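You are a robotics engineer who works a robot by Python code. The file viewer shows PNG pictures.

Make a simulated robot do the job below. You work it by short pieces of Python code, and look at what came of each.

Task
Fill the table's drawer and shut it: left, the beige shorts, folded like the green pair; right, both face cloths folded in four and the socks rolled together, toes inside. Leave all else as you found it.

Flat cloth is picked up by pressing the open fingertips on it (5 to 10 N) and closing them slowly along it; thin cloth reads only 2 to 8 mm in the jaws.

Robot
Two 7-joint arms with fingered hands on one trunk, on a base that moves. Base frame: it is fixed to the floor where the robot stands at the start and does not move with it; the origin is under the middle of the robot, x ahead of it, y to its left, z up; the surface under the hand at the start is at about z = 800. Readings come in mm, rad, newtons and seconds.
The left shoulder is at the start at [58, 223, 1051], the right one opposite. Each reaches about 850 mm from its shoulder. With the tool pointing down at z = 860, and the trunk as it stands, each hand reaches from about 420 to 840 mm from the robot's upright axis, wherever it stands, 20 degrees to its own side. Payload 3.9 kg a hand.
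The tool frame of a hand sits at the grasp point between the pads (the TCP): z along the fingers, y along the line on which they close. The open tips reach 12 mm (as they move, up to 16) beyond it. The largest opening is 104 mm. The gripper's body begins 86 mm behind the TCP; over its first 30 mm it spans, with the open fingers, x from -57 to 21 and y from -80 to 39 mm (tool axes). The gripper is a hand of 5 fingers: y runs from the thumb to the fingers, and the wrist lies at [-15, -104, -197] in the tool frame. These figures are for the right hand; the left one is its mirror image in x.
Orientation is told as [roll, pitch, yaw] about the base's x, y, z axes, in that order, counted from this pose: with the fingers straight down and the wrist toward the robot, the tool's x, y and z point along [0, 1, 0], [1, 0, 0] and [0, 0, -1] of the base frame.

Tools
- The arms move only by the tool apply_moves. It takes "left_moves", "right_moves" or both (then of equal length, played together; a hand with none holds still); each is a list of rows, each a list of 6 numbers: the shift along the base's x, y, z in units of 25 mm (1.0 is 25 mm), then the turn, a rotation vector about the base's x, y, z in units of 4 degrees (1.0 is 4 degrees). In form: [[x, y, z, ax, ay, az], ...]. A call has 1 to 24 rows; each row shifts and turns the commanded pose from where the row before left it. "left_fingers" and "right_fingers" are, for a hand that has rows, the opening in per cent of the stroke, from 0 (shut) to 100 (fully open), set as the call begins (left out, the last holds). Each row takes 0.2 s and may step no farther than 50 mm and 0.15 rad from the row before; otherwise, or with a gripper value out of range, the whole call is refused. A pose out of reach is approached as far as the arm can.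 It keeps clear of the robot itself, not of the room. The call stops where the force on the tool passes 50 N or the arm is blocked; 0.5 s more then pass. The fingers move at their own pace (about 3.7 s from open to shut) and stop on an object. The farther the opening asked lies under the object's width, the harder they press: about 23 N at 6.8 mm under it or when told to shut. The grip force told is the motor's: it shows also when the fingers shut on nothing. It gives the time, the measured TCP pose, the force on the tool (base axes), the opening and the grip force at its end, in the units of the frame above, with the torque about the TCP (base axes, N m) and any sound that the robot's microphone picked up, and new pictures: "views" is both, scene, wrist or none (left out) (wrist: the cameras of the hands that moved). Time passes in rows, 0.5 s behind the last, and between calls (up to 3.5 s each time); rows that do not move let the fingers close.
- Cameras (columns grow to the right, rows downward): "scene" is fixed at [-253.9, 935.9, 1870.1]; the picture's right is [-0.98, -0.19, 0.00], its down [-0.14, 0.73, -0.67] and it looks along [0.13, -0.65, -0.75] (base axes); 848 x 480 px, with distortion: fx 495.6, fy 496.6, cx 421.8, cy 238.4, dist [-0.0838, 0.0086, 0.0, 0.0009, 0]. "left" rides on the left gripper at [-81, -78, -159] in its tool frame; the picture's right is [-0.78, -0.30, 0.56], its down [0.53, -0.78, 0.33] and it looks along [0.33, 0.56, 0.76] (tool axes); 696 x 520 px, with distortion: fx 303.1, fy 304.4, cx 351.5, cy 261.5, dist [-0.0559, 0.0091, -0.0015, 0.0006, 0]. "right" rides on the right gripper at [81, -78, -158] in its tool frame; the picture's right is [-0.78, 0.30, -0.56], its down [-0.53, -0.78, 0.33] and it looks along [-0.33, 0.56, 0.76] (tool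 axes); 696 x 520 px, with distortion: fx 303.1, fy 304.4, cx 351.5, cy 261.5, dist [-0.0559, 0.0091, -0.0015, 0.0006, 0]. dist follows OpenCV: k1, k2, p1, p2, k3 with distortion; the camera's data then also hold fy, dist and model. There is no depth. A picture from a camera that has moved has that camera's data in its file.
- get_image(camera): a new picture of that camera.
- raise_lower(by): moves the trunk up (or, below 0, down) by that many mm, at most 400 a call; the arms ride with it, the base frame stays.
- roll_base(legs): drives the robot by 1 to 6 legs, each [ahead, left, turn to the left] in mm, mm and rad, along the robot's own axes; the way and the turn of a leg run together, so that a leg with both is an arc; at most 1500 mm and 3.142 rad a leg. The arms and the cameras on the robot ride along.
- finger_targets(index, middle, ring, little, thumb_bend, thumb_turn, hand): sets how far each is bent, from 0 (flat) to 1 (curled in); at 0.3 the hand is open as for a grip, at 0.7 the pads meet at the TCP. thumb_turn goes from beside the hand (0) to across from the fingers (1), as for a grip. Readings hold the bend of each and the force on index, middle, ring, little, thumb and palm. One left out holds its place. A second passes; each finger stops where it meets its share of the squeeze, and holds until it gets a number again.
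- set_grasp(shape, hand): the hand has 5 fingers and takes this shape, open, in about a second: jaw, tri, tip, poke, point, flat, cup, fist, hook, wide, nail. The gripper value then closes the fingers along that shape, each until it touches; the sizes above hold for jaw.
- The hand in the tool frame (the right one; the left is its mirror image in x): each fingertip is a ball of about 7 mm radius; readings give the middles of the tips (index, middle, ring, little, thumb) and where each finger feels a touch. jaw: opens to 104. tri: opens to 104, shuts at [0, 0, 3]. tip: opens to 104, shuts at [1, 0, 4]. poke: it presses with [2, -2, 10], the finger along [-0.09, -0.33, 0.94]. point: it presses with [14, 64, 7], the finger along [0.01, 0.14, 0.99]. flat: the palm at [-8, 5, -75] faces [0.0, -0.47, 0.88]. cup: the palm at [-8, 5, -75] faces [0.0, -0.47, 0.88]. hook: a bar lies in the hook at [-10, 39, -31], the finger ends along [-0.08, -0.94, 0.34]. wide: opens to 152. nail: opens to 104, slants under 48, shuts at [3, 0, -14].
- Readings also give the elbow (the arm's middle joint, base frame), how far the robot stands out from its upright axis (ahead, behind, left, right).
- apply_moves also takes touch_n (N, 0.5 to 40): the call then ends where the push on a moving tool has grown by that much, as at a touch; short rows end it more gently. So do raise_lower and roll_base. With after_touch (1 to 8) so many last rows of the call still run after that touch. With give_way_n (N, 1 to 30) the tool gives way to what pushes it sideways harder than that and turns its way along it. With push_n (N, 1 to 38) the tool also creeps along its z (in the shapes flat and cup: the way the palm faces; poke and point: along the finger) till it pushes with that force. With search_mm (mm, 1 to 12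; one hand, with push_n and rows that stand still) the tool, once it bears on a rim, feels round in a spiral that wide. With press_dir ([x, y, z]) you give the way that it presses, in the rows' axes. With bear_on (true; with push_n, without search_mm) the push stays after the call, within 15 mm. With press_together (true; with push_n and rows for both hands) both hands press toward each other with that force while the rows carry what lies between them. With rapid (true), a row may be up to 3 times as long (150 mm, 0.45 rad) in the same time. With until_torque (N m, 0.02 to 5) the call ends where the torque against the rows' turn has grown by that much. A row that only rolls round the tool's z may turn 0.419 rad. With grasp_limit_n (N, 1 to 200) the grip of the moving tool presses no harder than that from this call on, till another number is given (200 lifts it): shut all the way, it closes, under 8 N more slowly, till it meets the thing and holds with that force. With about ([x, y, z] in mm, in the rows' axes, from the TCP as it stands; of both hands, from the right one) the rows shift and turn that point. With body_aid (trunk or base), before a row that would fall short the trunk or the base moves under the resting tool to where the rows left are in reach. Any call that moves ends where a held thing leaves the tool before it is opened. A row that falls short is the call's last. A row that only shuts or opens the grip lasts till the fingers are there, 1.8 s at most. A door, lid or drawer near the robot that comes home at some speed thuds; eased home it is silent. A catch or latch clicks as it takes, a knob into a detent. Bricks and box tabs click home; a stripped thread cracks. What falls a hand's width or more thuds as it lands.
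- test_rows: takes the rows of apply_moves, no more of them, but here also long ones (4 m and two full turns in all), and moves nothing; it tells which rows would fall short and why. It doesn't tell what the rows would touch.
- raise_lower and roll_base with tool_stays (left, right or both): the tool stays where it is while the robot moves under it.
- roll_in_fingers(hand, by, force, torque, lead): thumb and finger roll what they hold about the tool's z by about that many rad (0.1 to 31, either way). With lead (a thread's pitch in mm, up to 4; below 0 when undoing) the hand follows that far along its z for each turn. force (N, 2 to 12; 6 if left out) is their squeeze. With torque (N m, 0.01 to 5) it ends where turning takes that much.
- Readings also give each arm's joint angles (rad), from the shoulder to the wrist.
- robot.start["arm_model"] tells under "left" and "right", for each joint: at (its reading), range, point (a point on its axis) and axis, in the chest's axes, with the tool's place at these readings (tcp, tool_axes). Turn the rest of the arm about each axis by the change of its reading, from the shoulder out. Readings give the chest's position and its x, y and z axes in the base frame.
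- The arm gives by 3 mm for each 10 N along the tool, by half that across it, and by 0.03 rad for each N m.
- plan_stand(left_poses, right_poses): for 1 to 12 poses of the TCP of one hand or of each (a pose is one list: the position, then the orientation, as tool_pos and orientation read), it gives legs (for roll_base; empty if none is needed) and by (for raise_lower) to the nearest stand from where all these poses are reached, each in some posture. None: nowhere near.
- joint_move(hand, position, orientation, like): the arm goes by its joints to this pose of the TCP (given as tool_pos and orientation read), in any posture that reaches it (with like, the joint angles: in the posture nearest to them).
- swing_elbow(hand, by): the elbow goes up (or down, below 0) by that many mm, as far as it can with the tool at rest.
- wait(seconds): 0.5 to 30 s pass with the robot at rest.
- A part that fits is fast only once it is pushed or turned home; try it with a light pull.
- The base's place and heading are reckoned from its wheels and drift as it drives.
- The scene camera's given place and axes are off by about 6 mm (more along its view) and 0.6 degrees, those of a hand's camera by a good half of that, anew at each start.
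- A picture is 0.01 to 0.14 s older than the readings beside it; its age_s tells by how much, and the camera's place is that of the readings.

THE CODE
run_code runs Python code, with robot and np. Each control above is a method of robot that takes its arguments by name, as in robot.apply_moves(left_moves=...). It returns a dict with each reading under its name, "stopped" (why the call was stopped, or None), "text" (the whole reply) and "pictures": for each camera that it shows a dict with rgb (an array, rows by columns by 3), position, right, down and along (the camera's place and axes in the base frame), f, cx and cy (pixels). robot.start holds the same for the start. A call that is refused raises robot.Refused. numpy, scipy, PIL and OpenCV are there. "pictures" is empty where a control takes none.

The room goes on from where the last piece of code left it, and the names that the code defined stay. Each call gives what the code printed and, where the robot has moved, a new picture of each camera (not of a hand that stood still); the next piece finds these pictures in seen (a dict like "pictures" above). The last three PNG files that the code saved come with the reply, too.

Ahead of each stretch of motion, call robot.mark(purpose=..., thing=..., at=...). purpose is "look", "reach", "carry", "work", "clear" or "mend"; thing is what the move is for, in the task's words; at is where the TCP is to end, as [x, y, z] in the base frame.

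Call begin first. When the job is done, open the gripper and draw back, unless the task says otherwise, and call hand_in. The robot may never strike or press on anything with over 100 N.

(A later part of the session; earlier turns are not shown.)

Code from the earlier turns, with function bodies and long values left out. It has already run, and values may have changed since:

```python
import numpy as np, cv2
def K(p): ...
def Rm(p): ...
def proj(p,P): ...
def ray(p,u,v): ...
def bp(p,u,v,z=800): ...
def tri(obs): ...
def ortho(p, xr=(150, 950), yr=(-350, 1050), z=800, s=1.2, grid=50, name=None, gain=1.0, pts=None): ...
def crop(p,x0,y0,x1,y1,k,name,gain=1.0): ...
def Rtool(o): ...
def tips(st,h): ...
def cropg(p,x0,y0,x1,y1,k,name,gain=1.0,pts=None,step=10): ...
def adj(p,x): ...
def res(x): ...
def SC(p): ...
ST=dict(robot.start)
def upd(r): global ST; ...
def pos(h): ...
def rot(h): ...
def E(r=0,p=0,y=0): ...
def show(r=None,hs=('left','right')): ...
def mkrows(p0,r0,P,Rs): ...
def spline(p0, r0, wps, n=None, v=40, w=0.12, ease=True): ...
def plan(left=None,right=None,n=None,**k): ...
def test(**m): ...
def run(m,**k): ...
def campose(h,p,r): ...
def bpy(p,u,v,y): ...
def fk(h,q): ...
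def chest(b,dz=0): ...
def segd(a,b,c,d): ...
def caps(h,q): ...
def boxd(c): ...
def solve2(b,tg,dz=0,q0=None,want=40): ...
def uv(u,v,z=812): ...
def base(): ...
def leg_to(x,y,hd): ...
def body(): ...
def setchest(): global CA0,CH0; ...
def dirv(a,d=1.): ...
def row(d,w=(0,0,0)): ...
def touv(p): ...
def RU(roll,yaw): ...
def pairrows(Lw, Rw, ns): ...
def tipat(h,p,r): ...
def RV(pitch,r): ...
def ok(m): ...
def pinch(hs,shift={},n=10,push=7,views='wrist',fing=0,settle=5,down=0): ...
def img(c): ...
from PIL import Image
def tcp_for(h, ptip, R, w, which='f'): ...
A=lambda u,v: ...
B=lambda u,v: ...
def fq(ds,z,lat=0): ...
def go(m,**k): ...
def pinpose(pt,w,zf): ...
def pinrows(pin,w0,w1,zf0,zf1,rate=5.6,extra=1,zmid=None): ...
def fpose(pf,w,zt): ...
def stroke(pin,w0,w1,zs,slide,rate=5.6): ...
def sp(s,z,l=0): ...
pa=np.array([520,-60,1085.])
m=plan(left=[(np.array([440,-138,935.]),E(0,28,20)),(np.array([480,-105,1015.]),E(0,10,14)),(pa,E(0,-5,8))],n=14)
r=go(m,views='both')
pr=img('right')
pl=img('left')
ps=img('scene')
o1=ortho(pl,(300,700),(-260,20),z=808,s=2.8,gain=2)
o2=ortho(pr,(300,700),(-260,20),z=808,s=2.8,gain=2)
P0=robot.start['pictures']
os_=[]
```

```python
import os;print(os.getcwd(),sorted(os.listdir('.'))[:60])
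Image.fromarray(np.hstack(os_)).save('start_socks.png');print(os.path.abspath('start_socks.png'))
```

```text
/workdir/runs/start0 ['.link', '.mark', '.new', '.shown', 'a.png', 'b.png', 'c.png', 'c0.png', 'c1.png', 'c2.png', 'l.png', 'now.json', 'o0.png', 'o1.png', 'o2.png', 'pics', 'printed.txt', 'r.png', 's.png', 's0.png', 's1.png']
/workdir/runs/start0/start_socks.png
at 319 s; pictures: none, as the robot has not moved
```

View /workdir/runs/start0/start_socks.png

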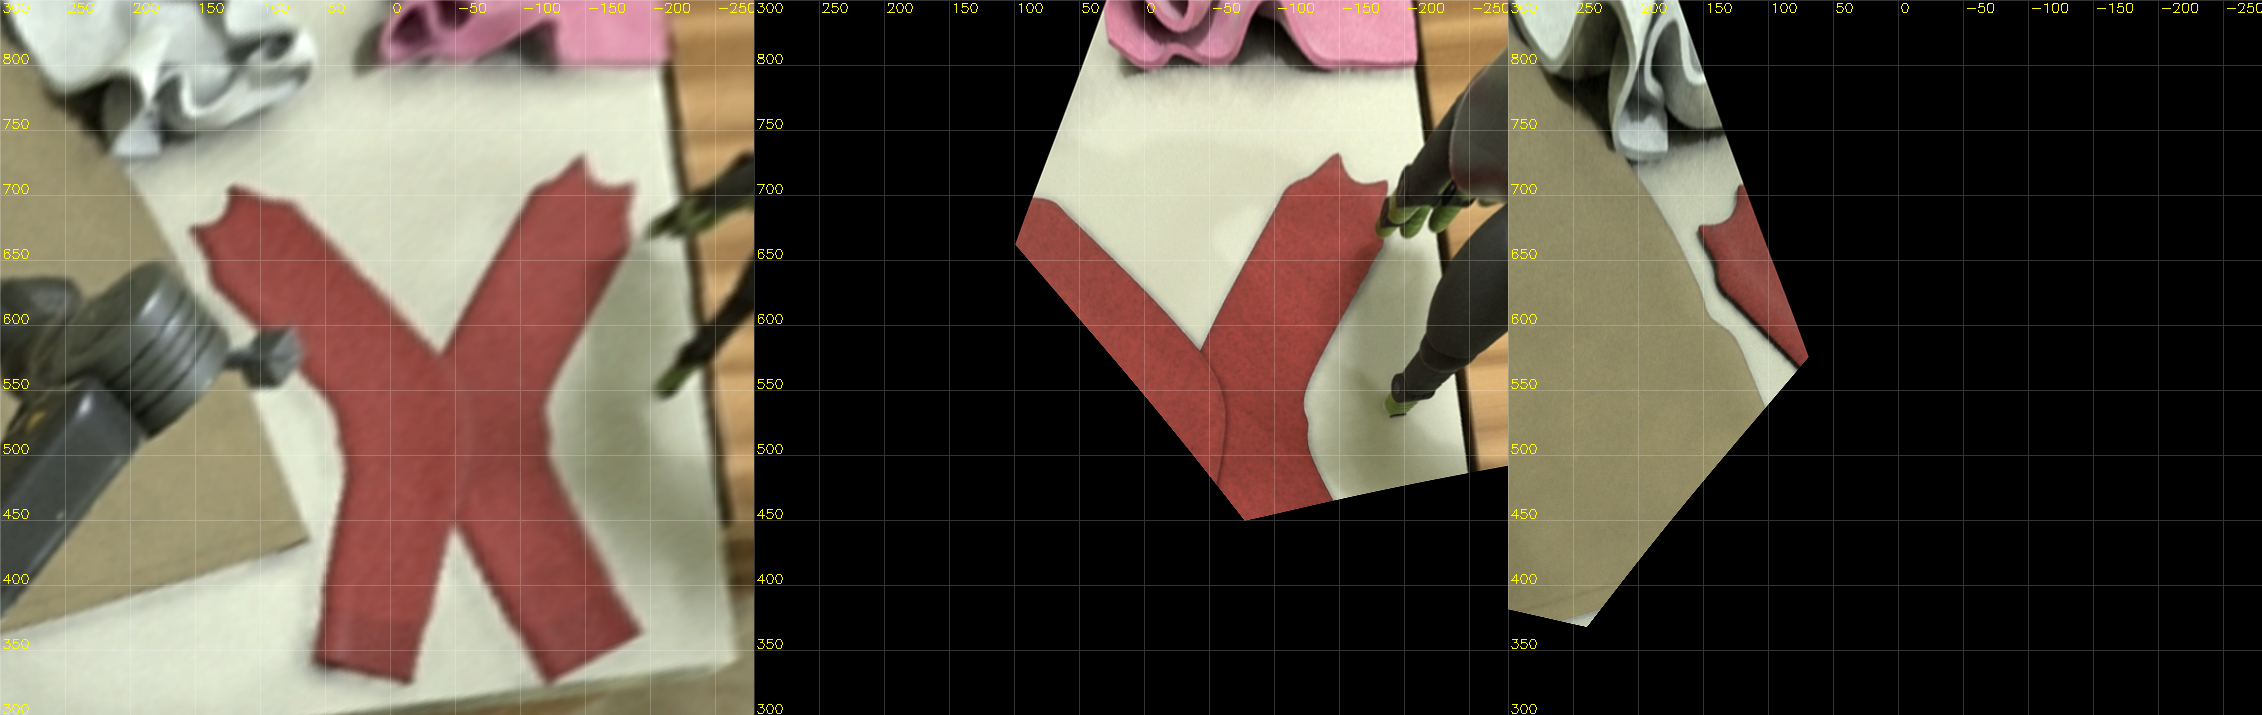

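```python
pa=np.array([600,60,1218.])
m=plan(left=[(np.array([535,-40,1165.]),E(0,-5,-8)),(pa,E(0,-5,-55))],n=14)
robot.mark(purpose='carry',thing='socks',at=[float(x) for x in pa])
r=go(m,views='both');show(r,['left']);print(ST["left joints allow a turn about the tool's z of"])
pr=img('right');pl=img('left');ps=img('scene')
Image.fromarray(np.clip(pr['rgb']*1.8,0,255).astype('uint8')).save('a.png');crop(ps,110,60,330,280,4,'b.png',1.8)
```

```text
Traceback (most recent call last):
  File "code109", line 4, in <module>
    r=go(m,views='both');show(r,['left']);print(ST["left joints allow a turn about the tool's z of"])
  File "code84", line 15, in go
    if 'fall short' in t: raise RuntimeError(t[:700])
                          ^^^^^^^^^^^^^^^^^^^^^^^^^^^
RuntimeError: left hand would fall short: row 14 (row 14: the arm is stretched; short by 8.0 mm and 0.035 rad; the last pose is in reach with the trunk moved by 50.0 mm; with body_aid the robot looks for a place from which the rows are in reach)
left fingertips at the last pose, as now bent (base frame): [[595.0, 57.0, 1214.0], [609.0, 68.0, 1213.0], [622.0, 76.0, 1216.0], [635.0, 84.0, 1229.0], [595.0, 68.0, 1215.0]]
at 319 s; pictures: scene
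```

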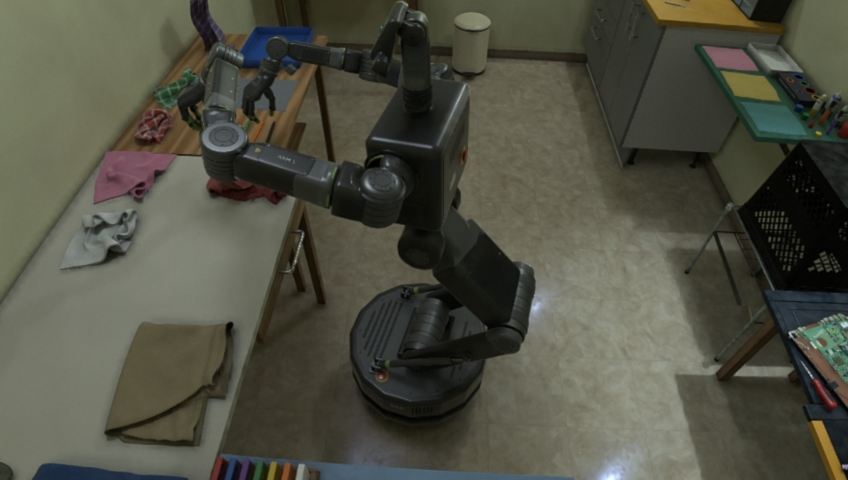

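```python
pa=np.array([565,60,1212.])
m=plan(left=[(np.array([525,-40,1160.]),E(0,-5,-8)),(pa,E(0,-8,-55))],n=14)
robot.mark(purpose='carry',thing='socks',at=[float(x) for x in pa])
r=go(m,views='both');show(r,['left']);print(ST["left joints allow a turn about the tool's z of"])
pr=img('right');pl=img('left');ps=img('scene')
Image.fromarray(np.clip(pr['rgb']*1.8,0,255).astype('uint8')).save('a.png');crop(ps,110,60,330,280,4,'b.png',1.8)
```

```text
left pos [565.4, 60.4, 1211.4] ori [ -0.6  -8.1 -54.9] F [0.2, 0.4, -0.1] w 0.0 g 22.7 ff [0.1, 0.0, 0.1, 0.0, 0.0, 0.0] elb [265.0, 294.0, 1242.0]
[0.349, -1.92]
at 323 s; pictures: scene, left, a.png, b.png
```

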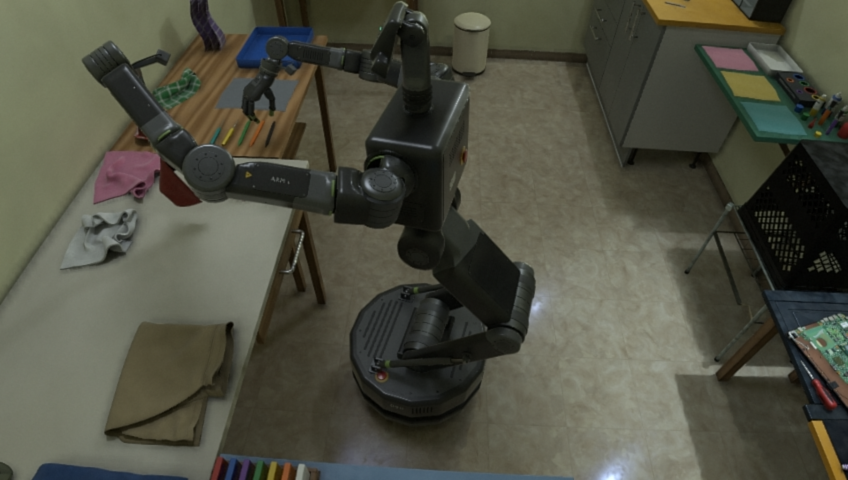

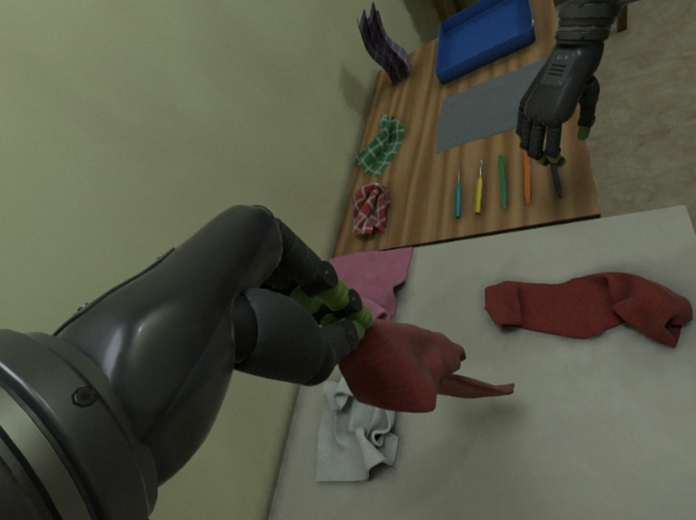

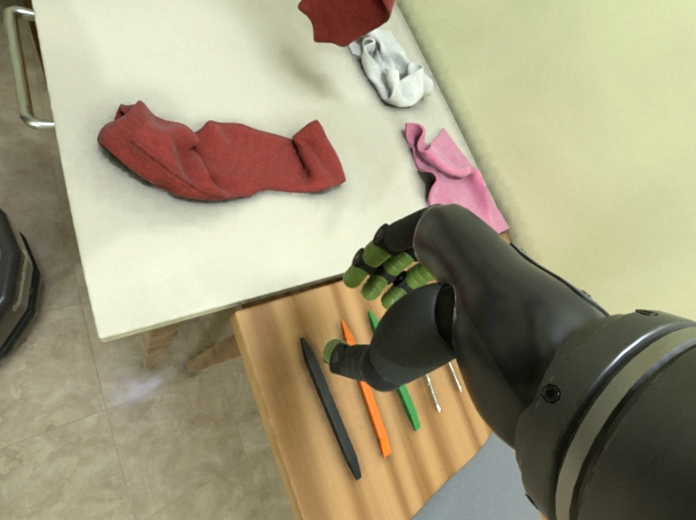

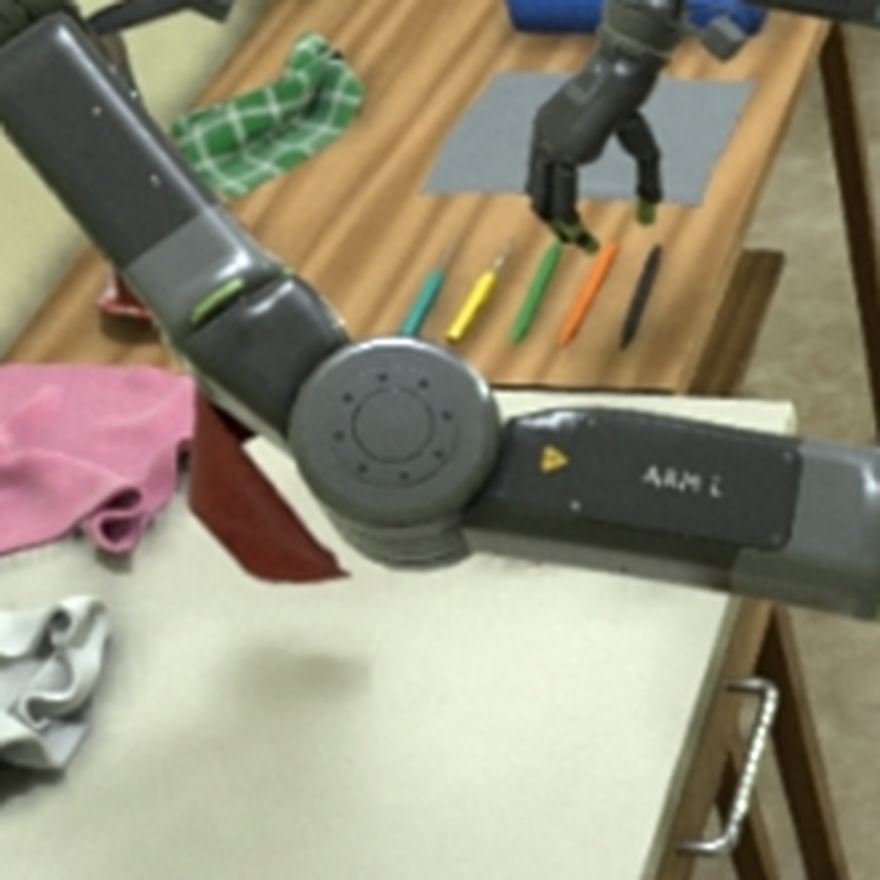

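```python
crop(pl,320,290,540,430,5,'a.png',2.3);crop(pr,270,0,420,70,7,'b.png',2)
print(tri([(pl,514,384),(pr,298,7),(SC(ps),110+350/4,60+574/4)]))
print(tri([(pl,514,384),(pr,314,41)]),tri([(pl,513,393),(pr,298,7)]))
ortho(pl,(300,700),(-260,20),z=808,s=2.8,gain=2,name='c.png')
```

```text
(array([543.76041966,  55.21978537, 887.42718929]), [13.52345233014272, 8.933795400168957, 11.997344858326715])
(array([555.07923122,  35.56043206, 876.25391433]), [18.68312071675344, 18.683120716753173]) (array([540.81348905,  54.39856225, 895.01905101]), [7.114910921960331, 7.114910921960351])
at 323 s; pictures: a.png, b.png, c.png
```

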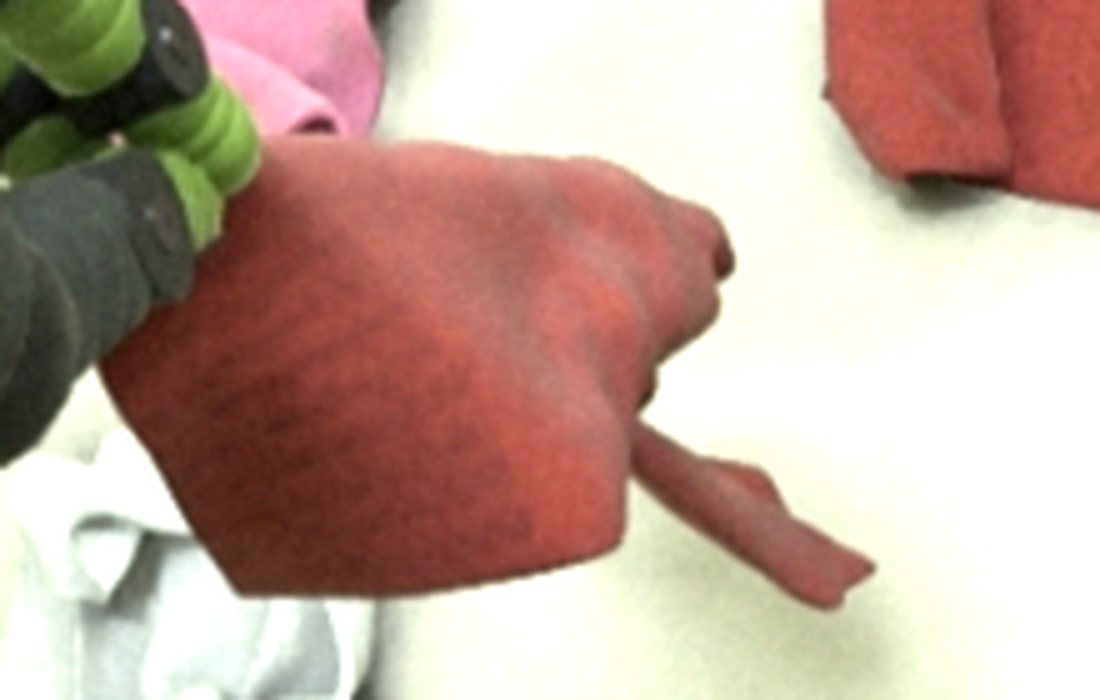

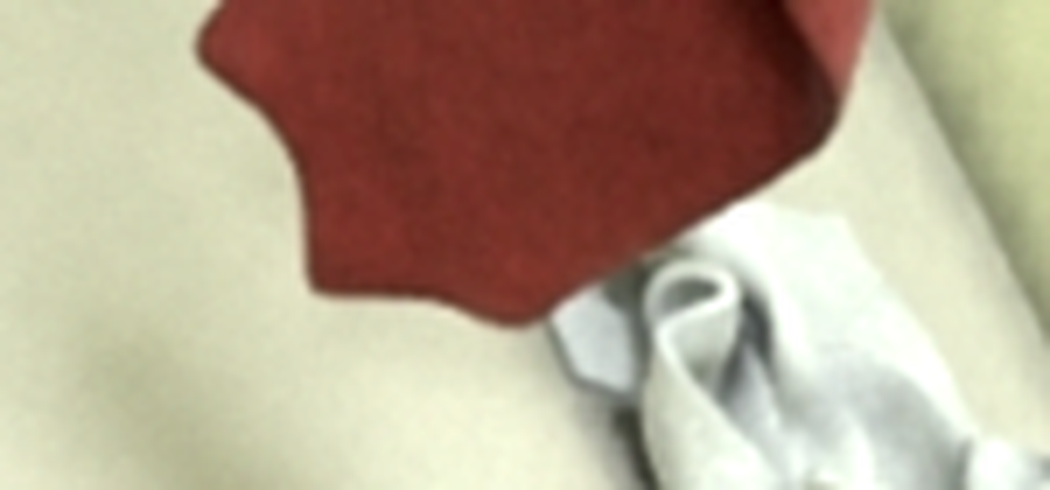

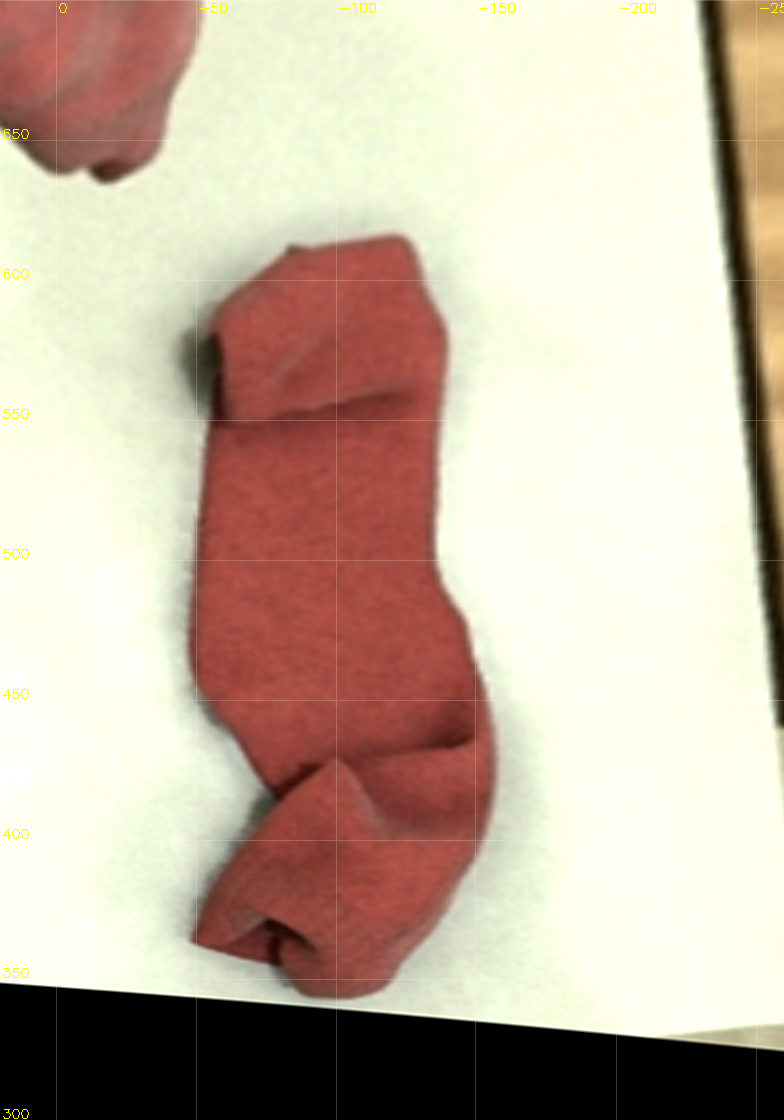

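```python
setchest();q0={h:np.array(ST[h+'_joint angles']) for h in ('left','right')}
Ps=[(np.array([718,-50,1140.]),E(0,-22,16)),(np.array([550,-8,975.]),E(0,-10,16)),(np.array([380,34,816.]),E(0,0,16)),(np.array([690,-55,815.]),E(0,8,-40)),(np.array([600,20,835.]),E(0,-50,-40))]
for b in [(-30,-40,0),(0,-40,0),(-20,-80,0),(-20,-40,-10),(-40,-60,-10)]:
    print(b);q=q0
    for P in Ps:
        e,x=solve2(b,{'left':P},q0=q);q={'left':x[:7]};print('  ',{h:(float(v[0]),v[2].tolist()) for h,v in e[0].items()},e[1],x.tolist())
```

```text
(-30, -40, 0)
   {'left': (0.0, [286.0, 53.0, 1223.0])} 179 [1.82, -0.36, -1.29, 0.17, 0.61, -1.09, 0.94]
   {'left': (0.0, [309.0, 247.0, 1094.0])} 246 [1.4, 0.24, -1.3, 1.57, 0.52, -1.7, 1.41]
   {'left': (0.0, [238.0, 319.0, 987.0])} 169 [1.0, 0.47, -1.41, 2.06, 0.37, -1.8, 1.67]
   {'left': (39.8, [301.0, 100.0, 1091.0])} 202 [1.38, -0.22, -1.17, 0.13, 1.31, -0.84, -0.45]
   {'left': (0.0, [158.0, 275.0, 890.0])} 178 [0.54, 0.3, -0.52, 1.28, 1.79, -0.33, -1.32]
(0, -40, 0)
   {'left': (0.0, [341.0, 125.0, 1211.0])} 207 [1.77, -0.13, -1.34, 0.71, 0.59, -1.34, 1.12]
   {'left': (0.0, [338.0, 258.0, 1103.0])} 240 [1.43, 0.28, -1.36, 1.69, 0.57, -1.75, 1.5]
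   {'left': (0.0, [261.0, 320.0, 978.0])} 143 [0.96, 0.48, -1.43, 2.15, 0.33, -1.87, 1.71]
   {'left': (19.5, [330.0, 96.0, 1090.0])} 201 [1.37, -0.23, -1.11, 0.13, 1.24, -0.88, -0.44]
   {'left': (0.0, [169.0, 303.0, 890.0])} 193 [0.5, 0.39, -0.61, 1.42, 1.77, -0.23, -1.21]
(-20, -80, 0)
   {'left': (0.0, [325.0, 106.0, 1210.0])} 214 [1.76, -0.07, -1.33, 0.69, 0.6, -1.28, 1.06]
   {'left': (0.0, [311.0, 253.0, 1124.0])} 252 [1.5, 0.39, -1.44, 1.69, 0.64, -1.64, 1.5]
   {'left': (0.0, [239.0, 321.0, 1012.0])} 163 [1.06, 0.62, -1.49, 2.15, 0.41, -1.73, 1.72]
   {'left': (26.0, [316.0, 77.0, 1091.0])} 207 [1.38, -0.16, -1.2, 0.13, 1.38, -0.88, -0.52]
   {'left': (0.0, [152.0, 259.0, 890.0])} 191 [0.5, 0.37, -0.47, 1.33, 1.87, -0.38, -1.36]
(-20, -40, -10)
   {'left': (0.0, [365.0, 143.0, 1201.0])} 236 [1.73, 0.12, -1.31, 0.9, 0.53, -1.44, 1.15]
   {'left': (0.0, [355.0, 263.0, 1111.0])} 253 [1.44, 0.49, -1.37, 1.78, 0.61, -1.78, 1.57]
   {'left': (0.0, [284.0, 322.0, 991.0])} 148 [0.94, 0.65, -1.39, 2.21, 0.36, -1.88, 1.8]
   {'left': (5.4, [350.0, 90.0, 1090.0])} 218 [1.37, -0.05, -1.06, 0.13, 1.23, -0.91, -0.45]
   {'left': (0.0, [174.0, 312.0, 890.0])} 215 [0.37, 0.51, -0.44, 1.5, 1.74, -0.2, -1.15]
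(-40, -60, -10)
   {'left': (0.0, [345.0, 128.0, 1210.0])} 236 [1.76, 0.13, -1.38, 0.82, 0.61, -1.35, 1.13]
   {'left': (0.0, [329.0, 254.0, 1096.0])} 262 [1.38, 0.52, -1.28, 1.74, 0.56, -1.75, 1.46]
   {'left': (0.0, [259.0, 322.0, 1001.0])} 164 [0.95, 0.72, -1.36, 2.19, 0.38, -1.8, 1.75]
   {'left': (15.1, [333.0, 82.0, 1090.0])} 222 [1.38, -0.02, -1.08, 0.13, 1.28, -0.9, -0.49]
   {'left': (0.0, [161.0, 284.0, 890.0])} 211 [0.39, 0.48, -0.36, 1.42, 1.85, -0.29, -1.29]
at 323 s; pictures: none, as the robot has not moved
```

```python
robot.mark(purpose='carry',thing='socks',at=[700,-40,1150])
r=upd(robot.roll_base(legs=[leg_to(5,-40,-8)]));print(base());show(r)
Rw=[(np.array([545,-290,940.]),E(0,0,50))]
m=pairrows([(np.array([700,-35,1150.]),E(0,-20,16))],Rw,[14])
r=go(m,views='both');show(r)
pr=img('right');pl=img('left');ps=img('scene')
Image.fromarray(np.clip(pr['rgb']*1.8,0,255).astype('uint8')).save('a.png')
```

```text
[  2.7   -36.4    -0.135]
left pos [667.1, 17.5, 1211.7] ori [ -0.5  -8.  -55.3] F [0.0, 0.4, -0.3] w 0.0 g 23.3 ff [0.0, 0.0, 0.1, 0.0, 0.0, 0.0] elb [369.0, 254.0, 1242.0]
right pos [575.1, -353.0, 935.7] ori [ 0.1 -0.1 50.3] F [0.1, 0.0, 0.0] w 37.8 g 0.0 ff [0.0, 0.1, 0.1, 0.0, 0.1, 0.1] elb [223.0, -483.0, 1075.0]
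left pos [700.6, -35.9, 1150.0] ori [ -0.1 -20.   15.9] F [0.1, 0.3, 0.1] w 0.0 g 23.3 ff [0.0, 0.0, 0.0, 0.0, 0.1, 0.0] elb [378.0, 187.0, 1240.0]
right pos [545.5, -290.1, 939.6] ori [ 0.2 -0.1 50.3] F [0.1, -0.2, -0.2] w 37.8 g 0.0 ff [0.0, 0.0, 0.0, 0.0, 0.1, 0.0] elb [215.0, -487.0, 1065.0]
at 329 s; pictures: scene, right, left, a.png
```

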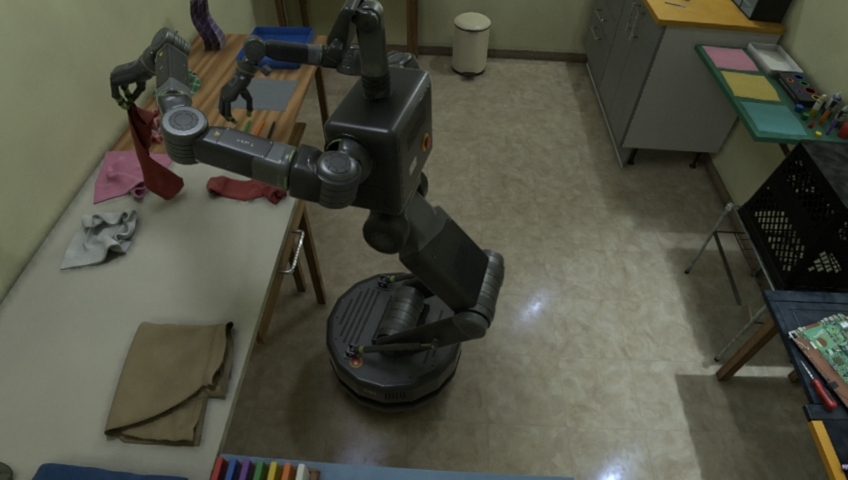

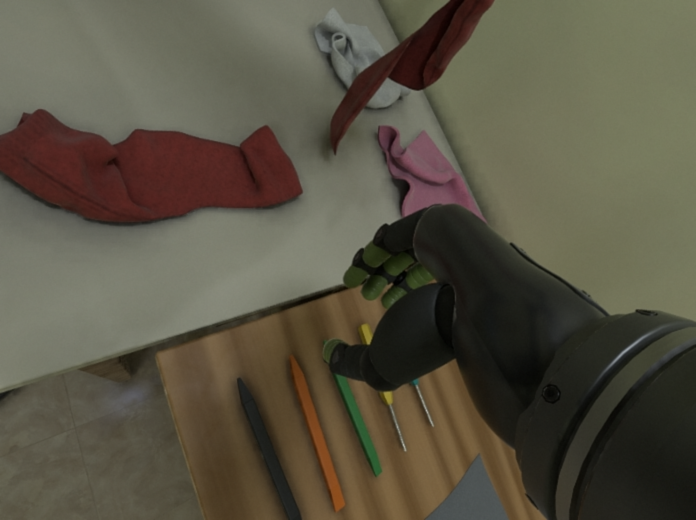

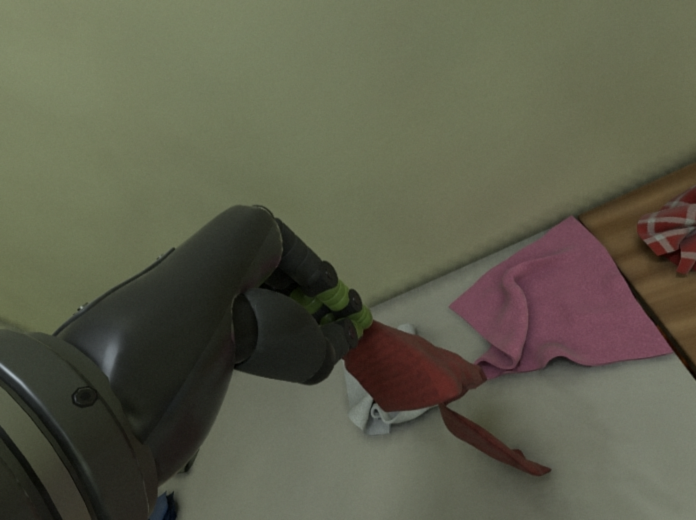

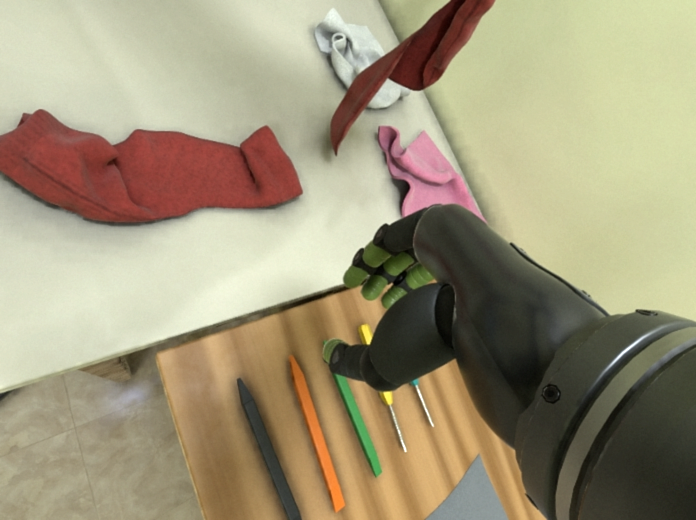

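```python
crop(ps,110,80,230,220,6,'a.png',2);crop(pr,300,0,510,170,5,'b.png',2);crop(pl,320,300,580,500,4,'c.png',2.3)
print(tri([(pr,335,155),(pl,550,471),(SC(ps),182,182)]),tri([(pr,335,155),(SC(ps),182,182)]))
print(tri([(pr,331,130),(SC(ps),168,200)]))
```

```text
(array([678.49165759, -65.58398465, 824.17323127]), [4.108762107490019, 9.046747624420348, 9.973139776152586]) (array([686.58227386, -65.29506171, 820.86779077]), [4.9544960015013695, 4.954496001501248])
(array([710.87605974,  -1.73572602, 798.7838457 ]), [3.3880596780610333, 3.3880596780611465])
at 329 s; pictures: a.png, b.png, c.png
```

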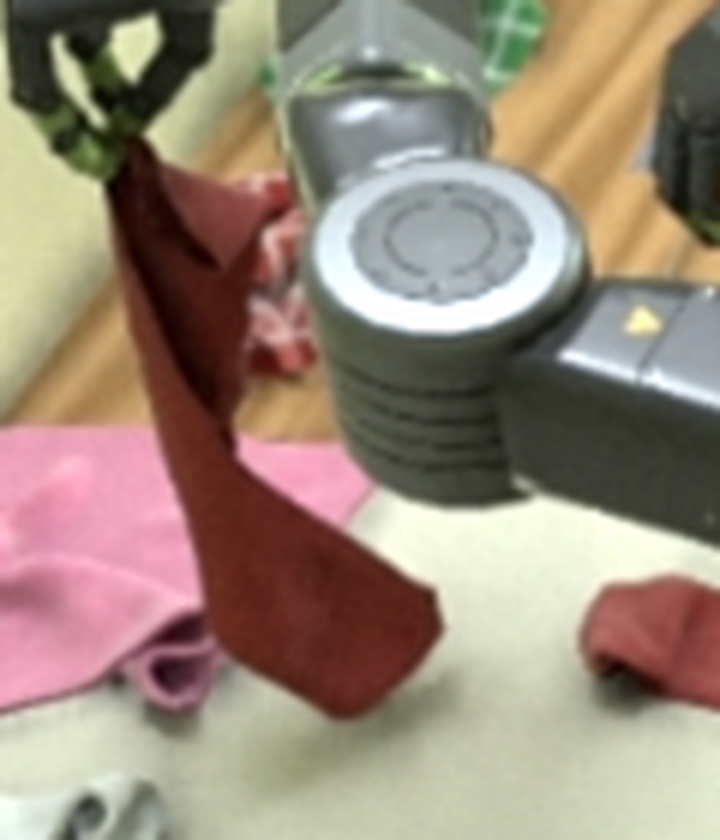

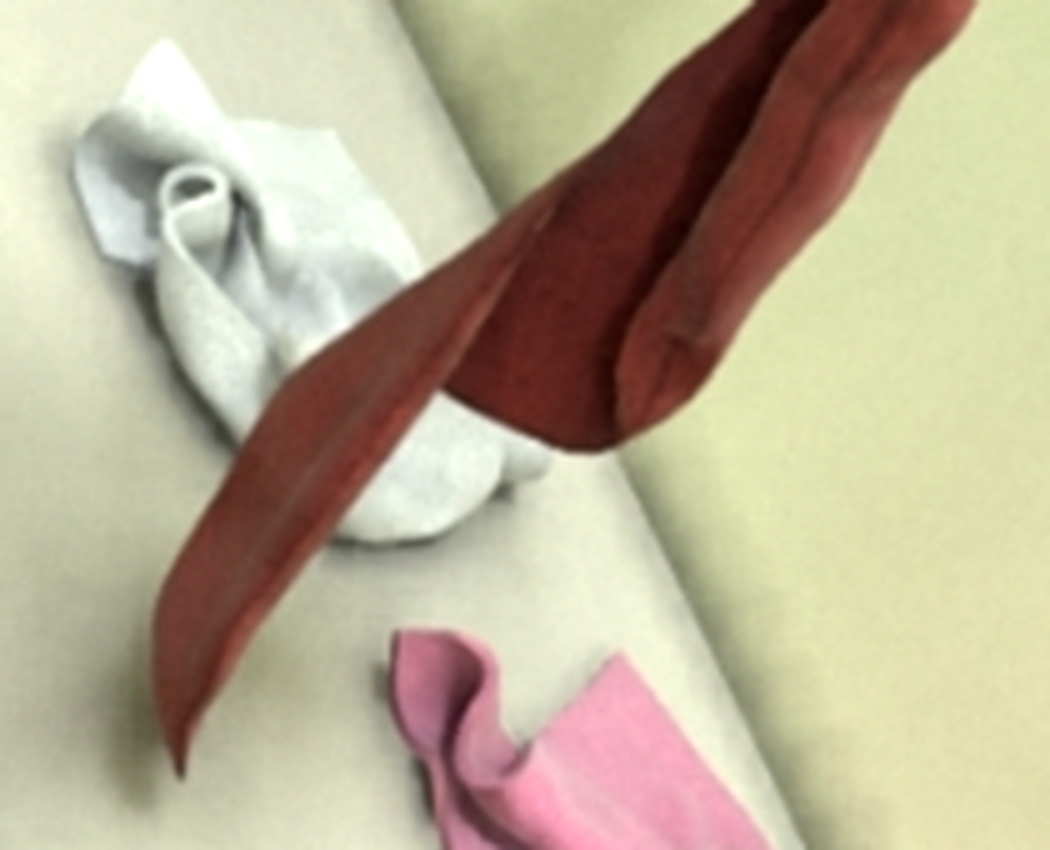

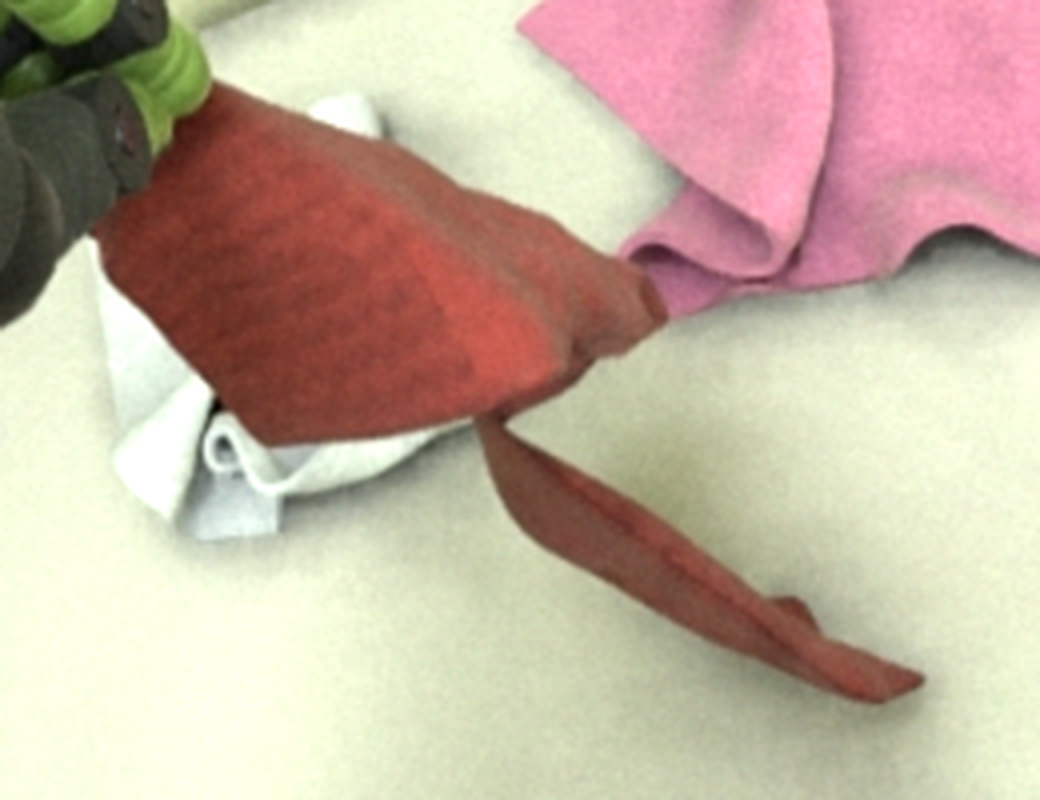

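```python
m=pairrows([(np.array([672,10,1118.]),E(0,-18,16)),(np.array([580,135,985.]),E(0,-12,16))],None,[4,10])
robot.mark(purpose='carry',thing='socks',at=[427,175,816])
r=go(m,views='wrist');show(r,['left'])
pr=img('right');pl=img('left');ps=img('scene')
crop(pr,150,0,450,220,3.4,'a.png',1.8);crop(ps,110,140,270,280,5,'b.png',2)
```

```text
left pos [579.5, 135.6, 984.5] ori [  0.3 -12.   15.9] F [0.0, 0.4, 0.2] w 0.0 g 23.1 ff [0.1, 0.1, 0.0, 0.0, 0.1, 0.0] elb [316.0, 388.0, 1160.0]
at 333 s; pictures: scene, left, a.png, b.png
```

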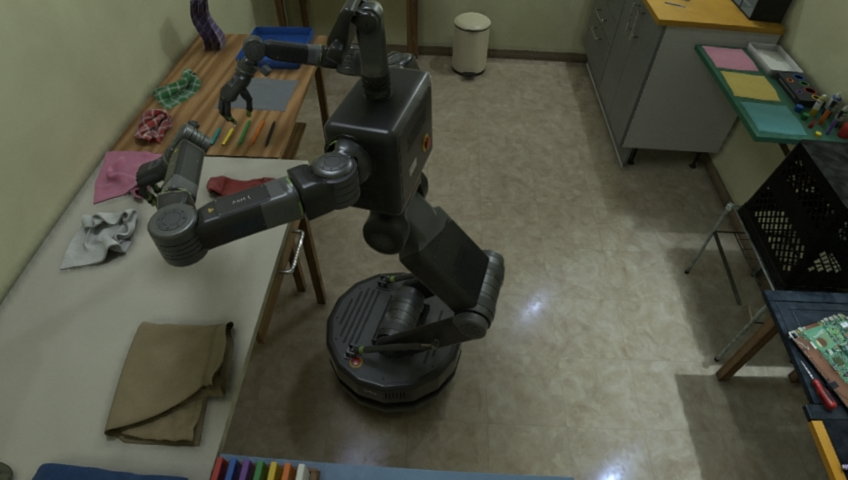

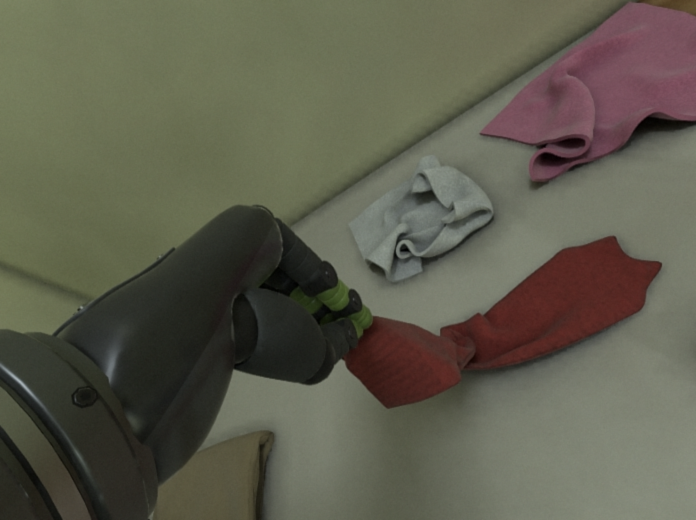

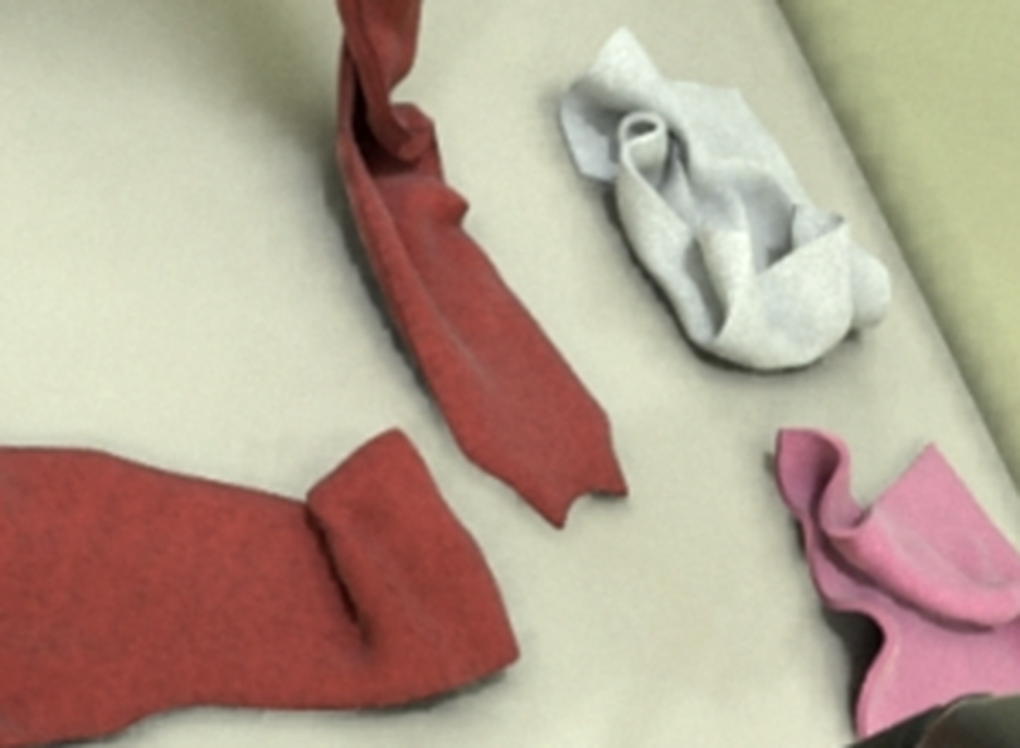

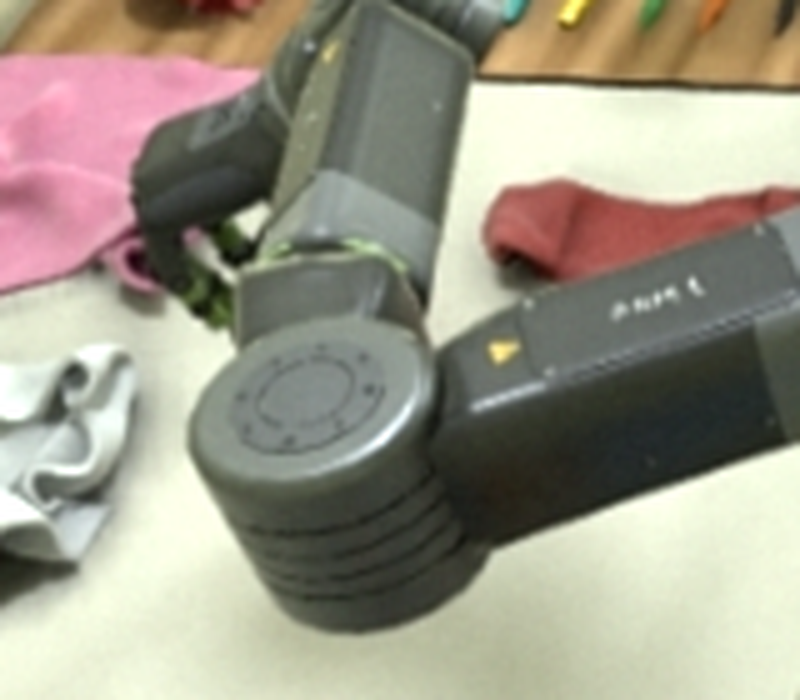

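```python
m=pairrows([(np.array([520,150,905.]),E(0,-2,45)),(np.array([455,150,826.]),E(0,4,62))],None,[7,7])
robot.mark(purpose='carry',thing='socks',at=[455,150,826])
r=go(m,views='wrist');show(r,['left'])
pr=img('right');pl=img('left');ps=img('scene')
crop(pr,60,0,360,220,3.4,'a.png',1.8);ortho(pl,(330,730),(-100,260),z=808,s=2.4,gain=2,name='b.png')
```

```text
left pos [454.5, 149.3, 825.6] ori [-0.3  4.  62. ] F [-2.9, 2.6, 0.3] w 0.0 g 23.7 ff [0.0, 0.0, 0.0, 0.0, 0.0, 0.0] elb [318.0, 367.0, 1075.0]
at 336 s; pictures: scene, left, a.png, b.png
```

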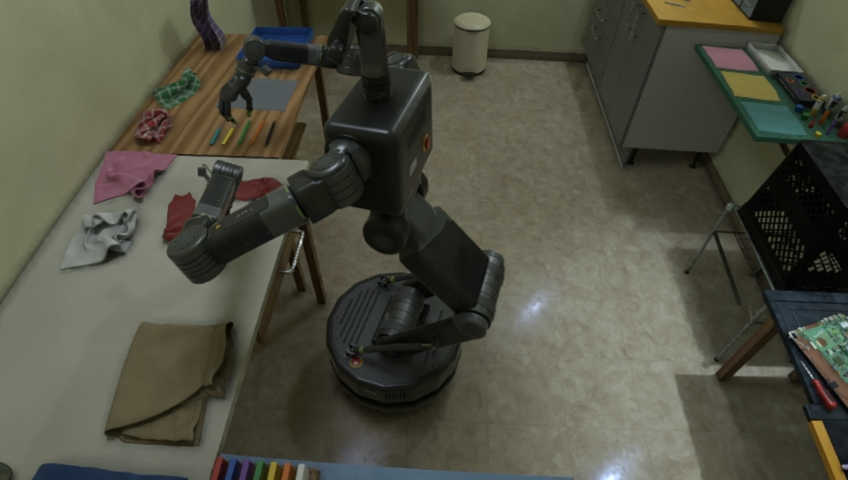

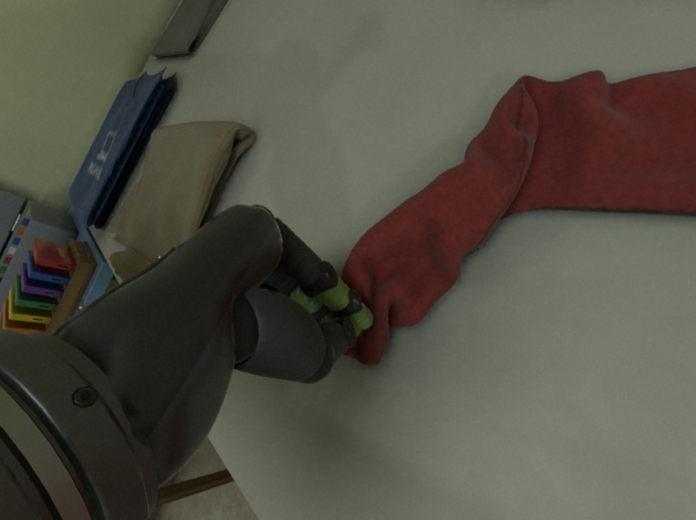

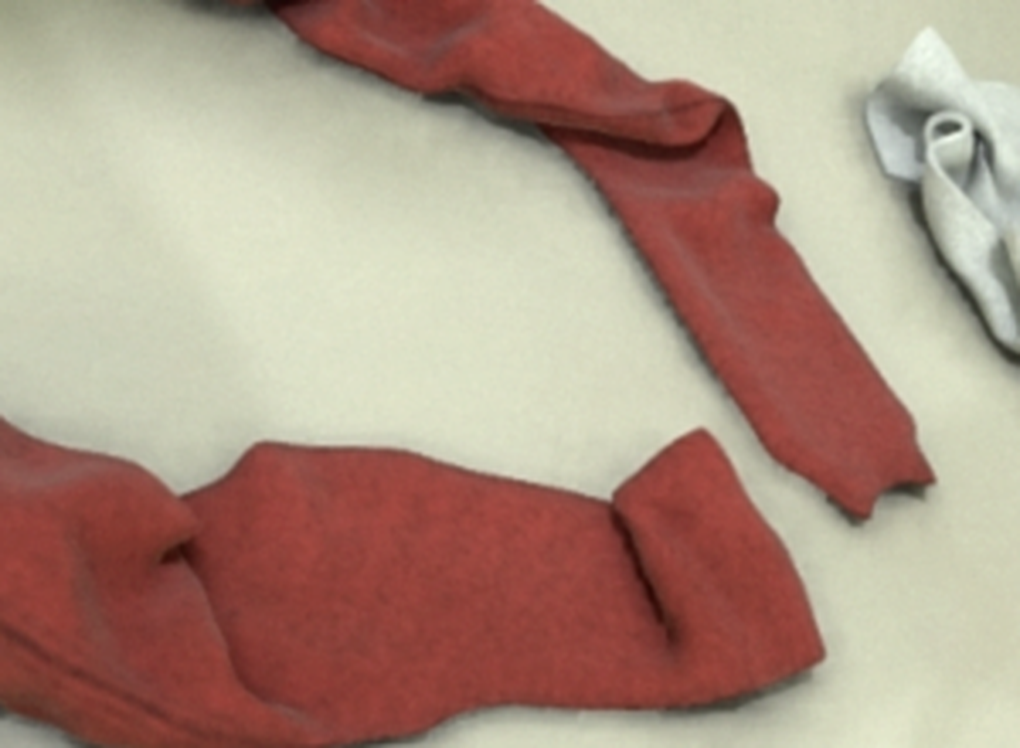

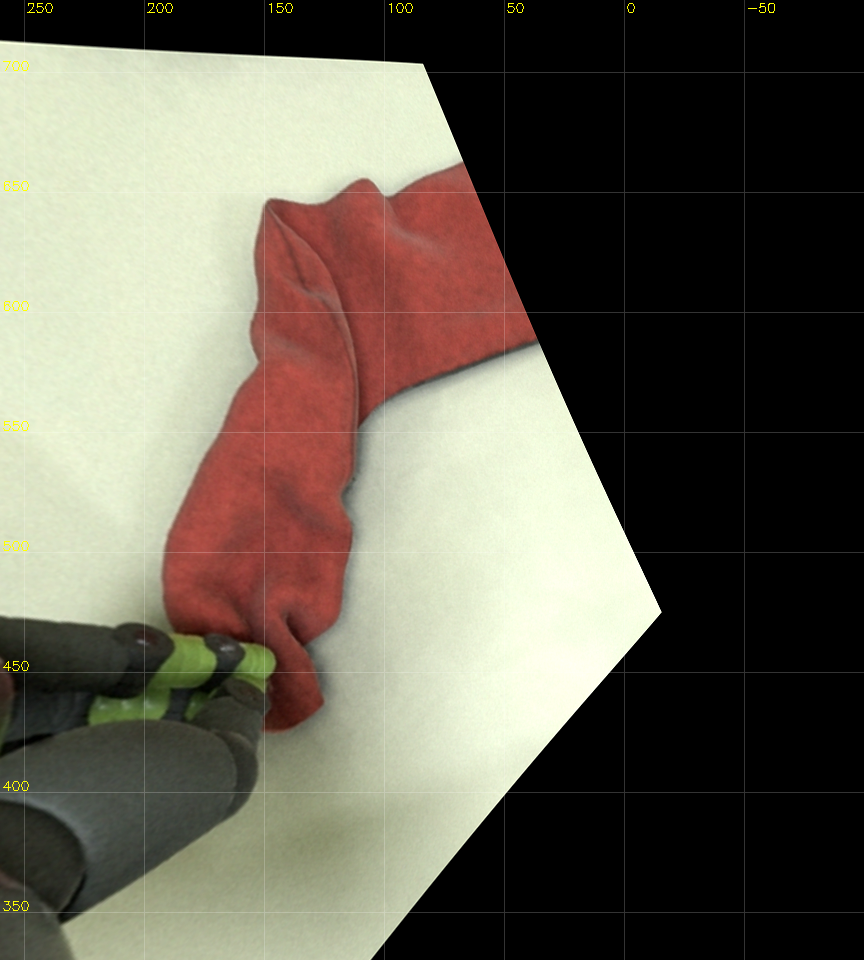

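```python
crop(pl,300,50,640,400,3,'a.png',2.2);crop(pl,320,200,480,380,6,'b.png',2.6);crop(ps,150,180,260,290,8,'c.png',2)
```

```text
at 336 s; pictures: a.png, b.png, c.png
```

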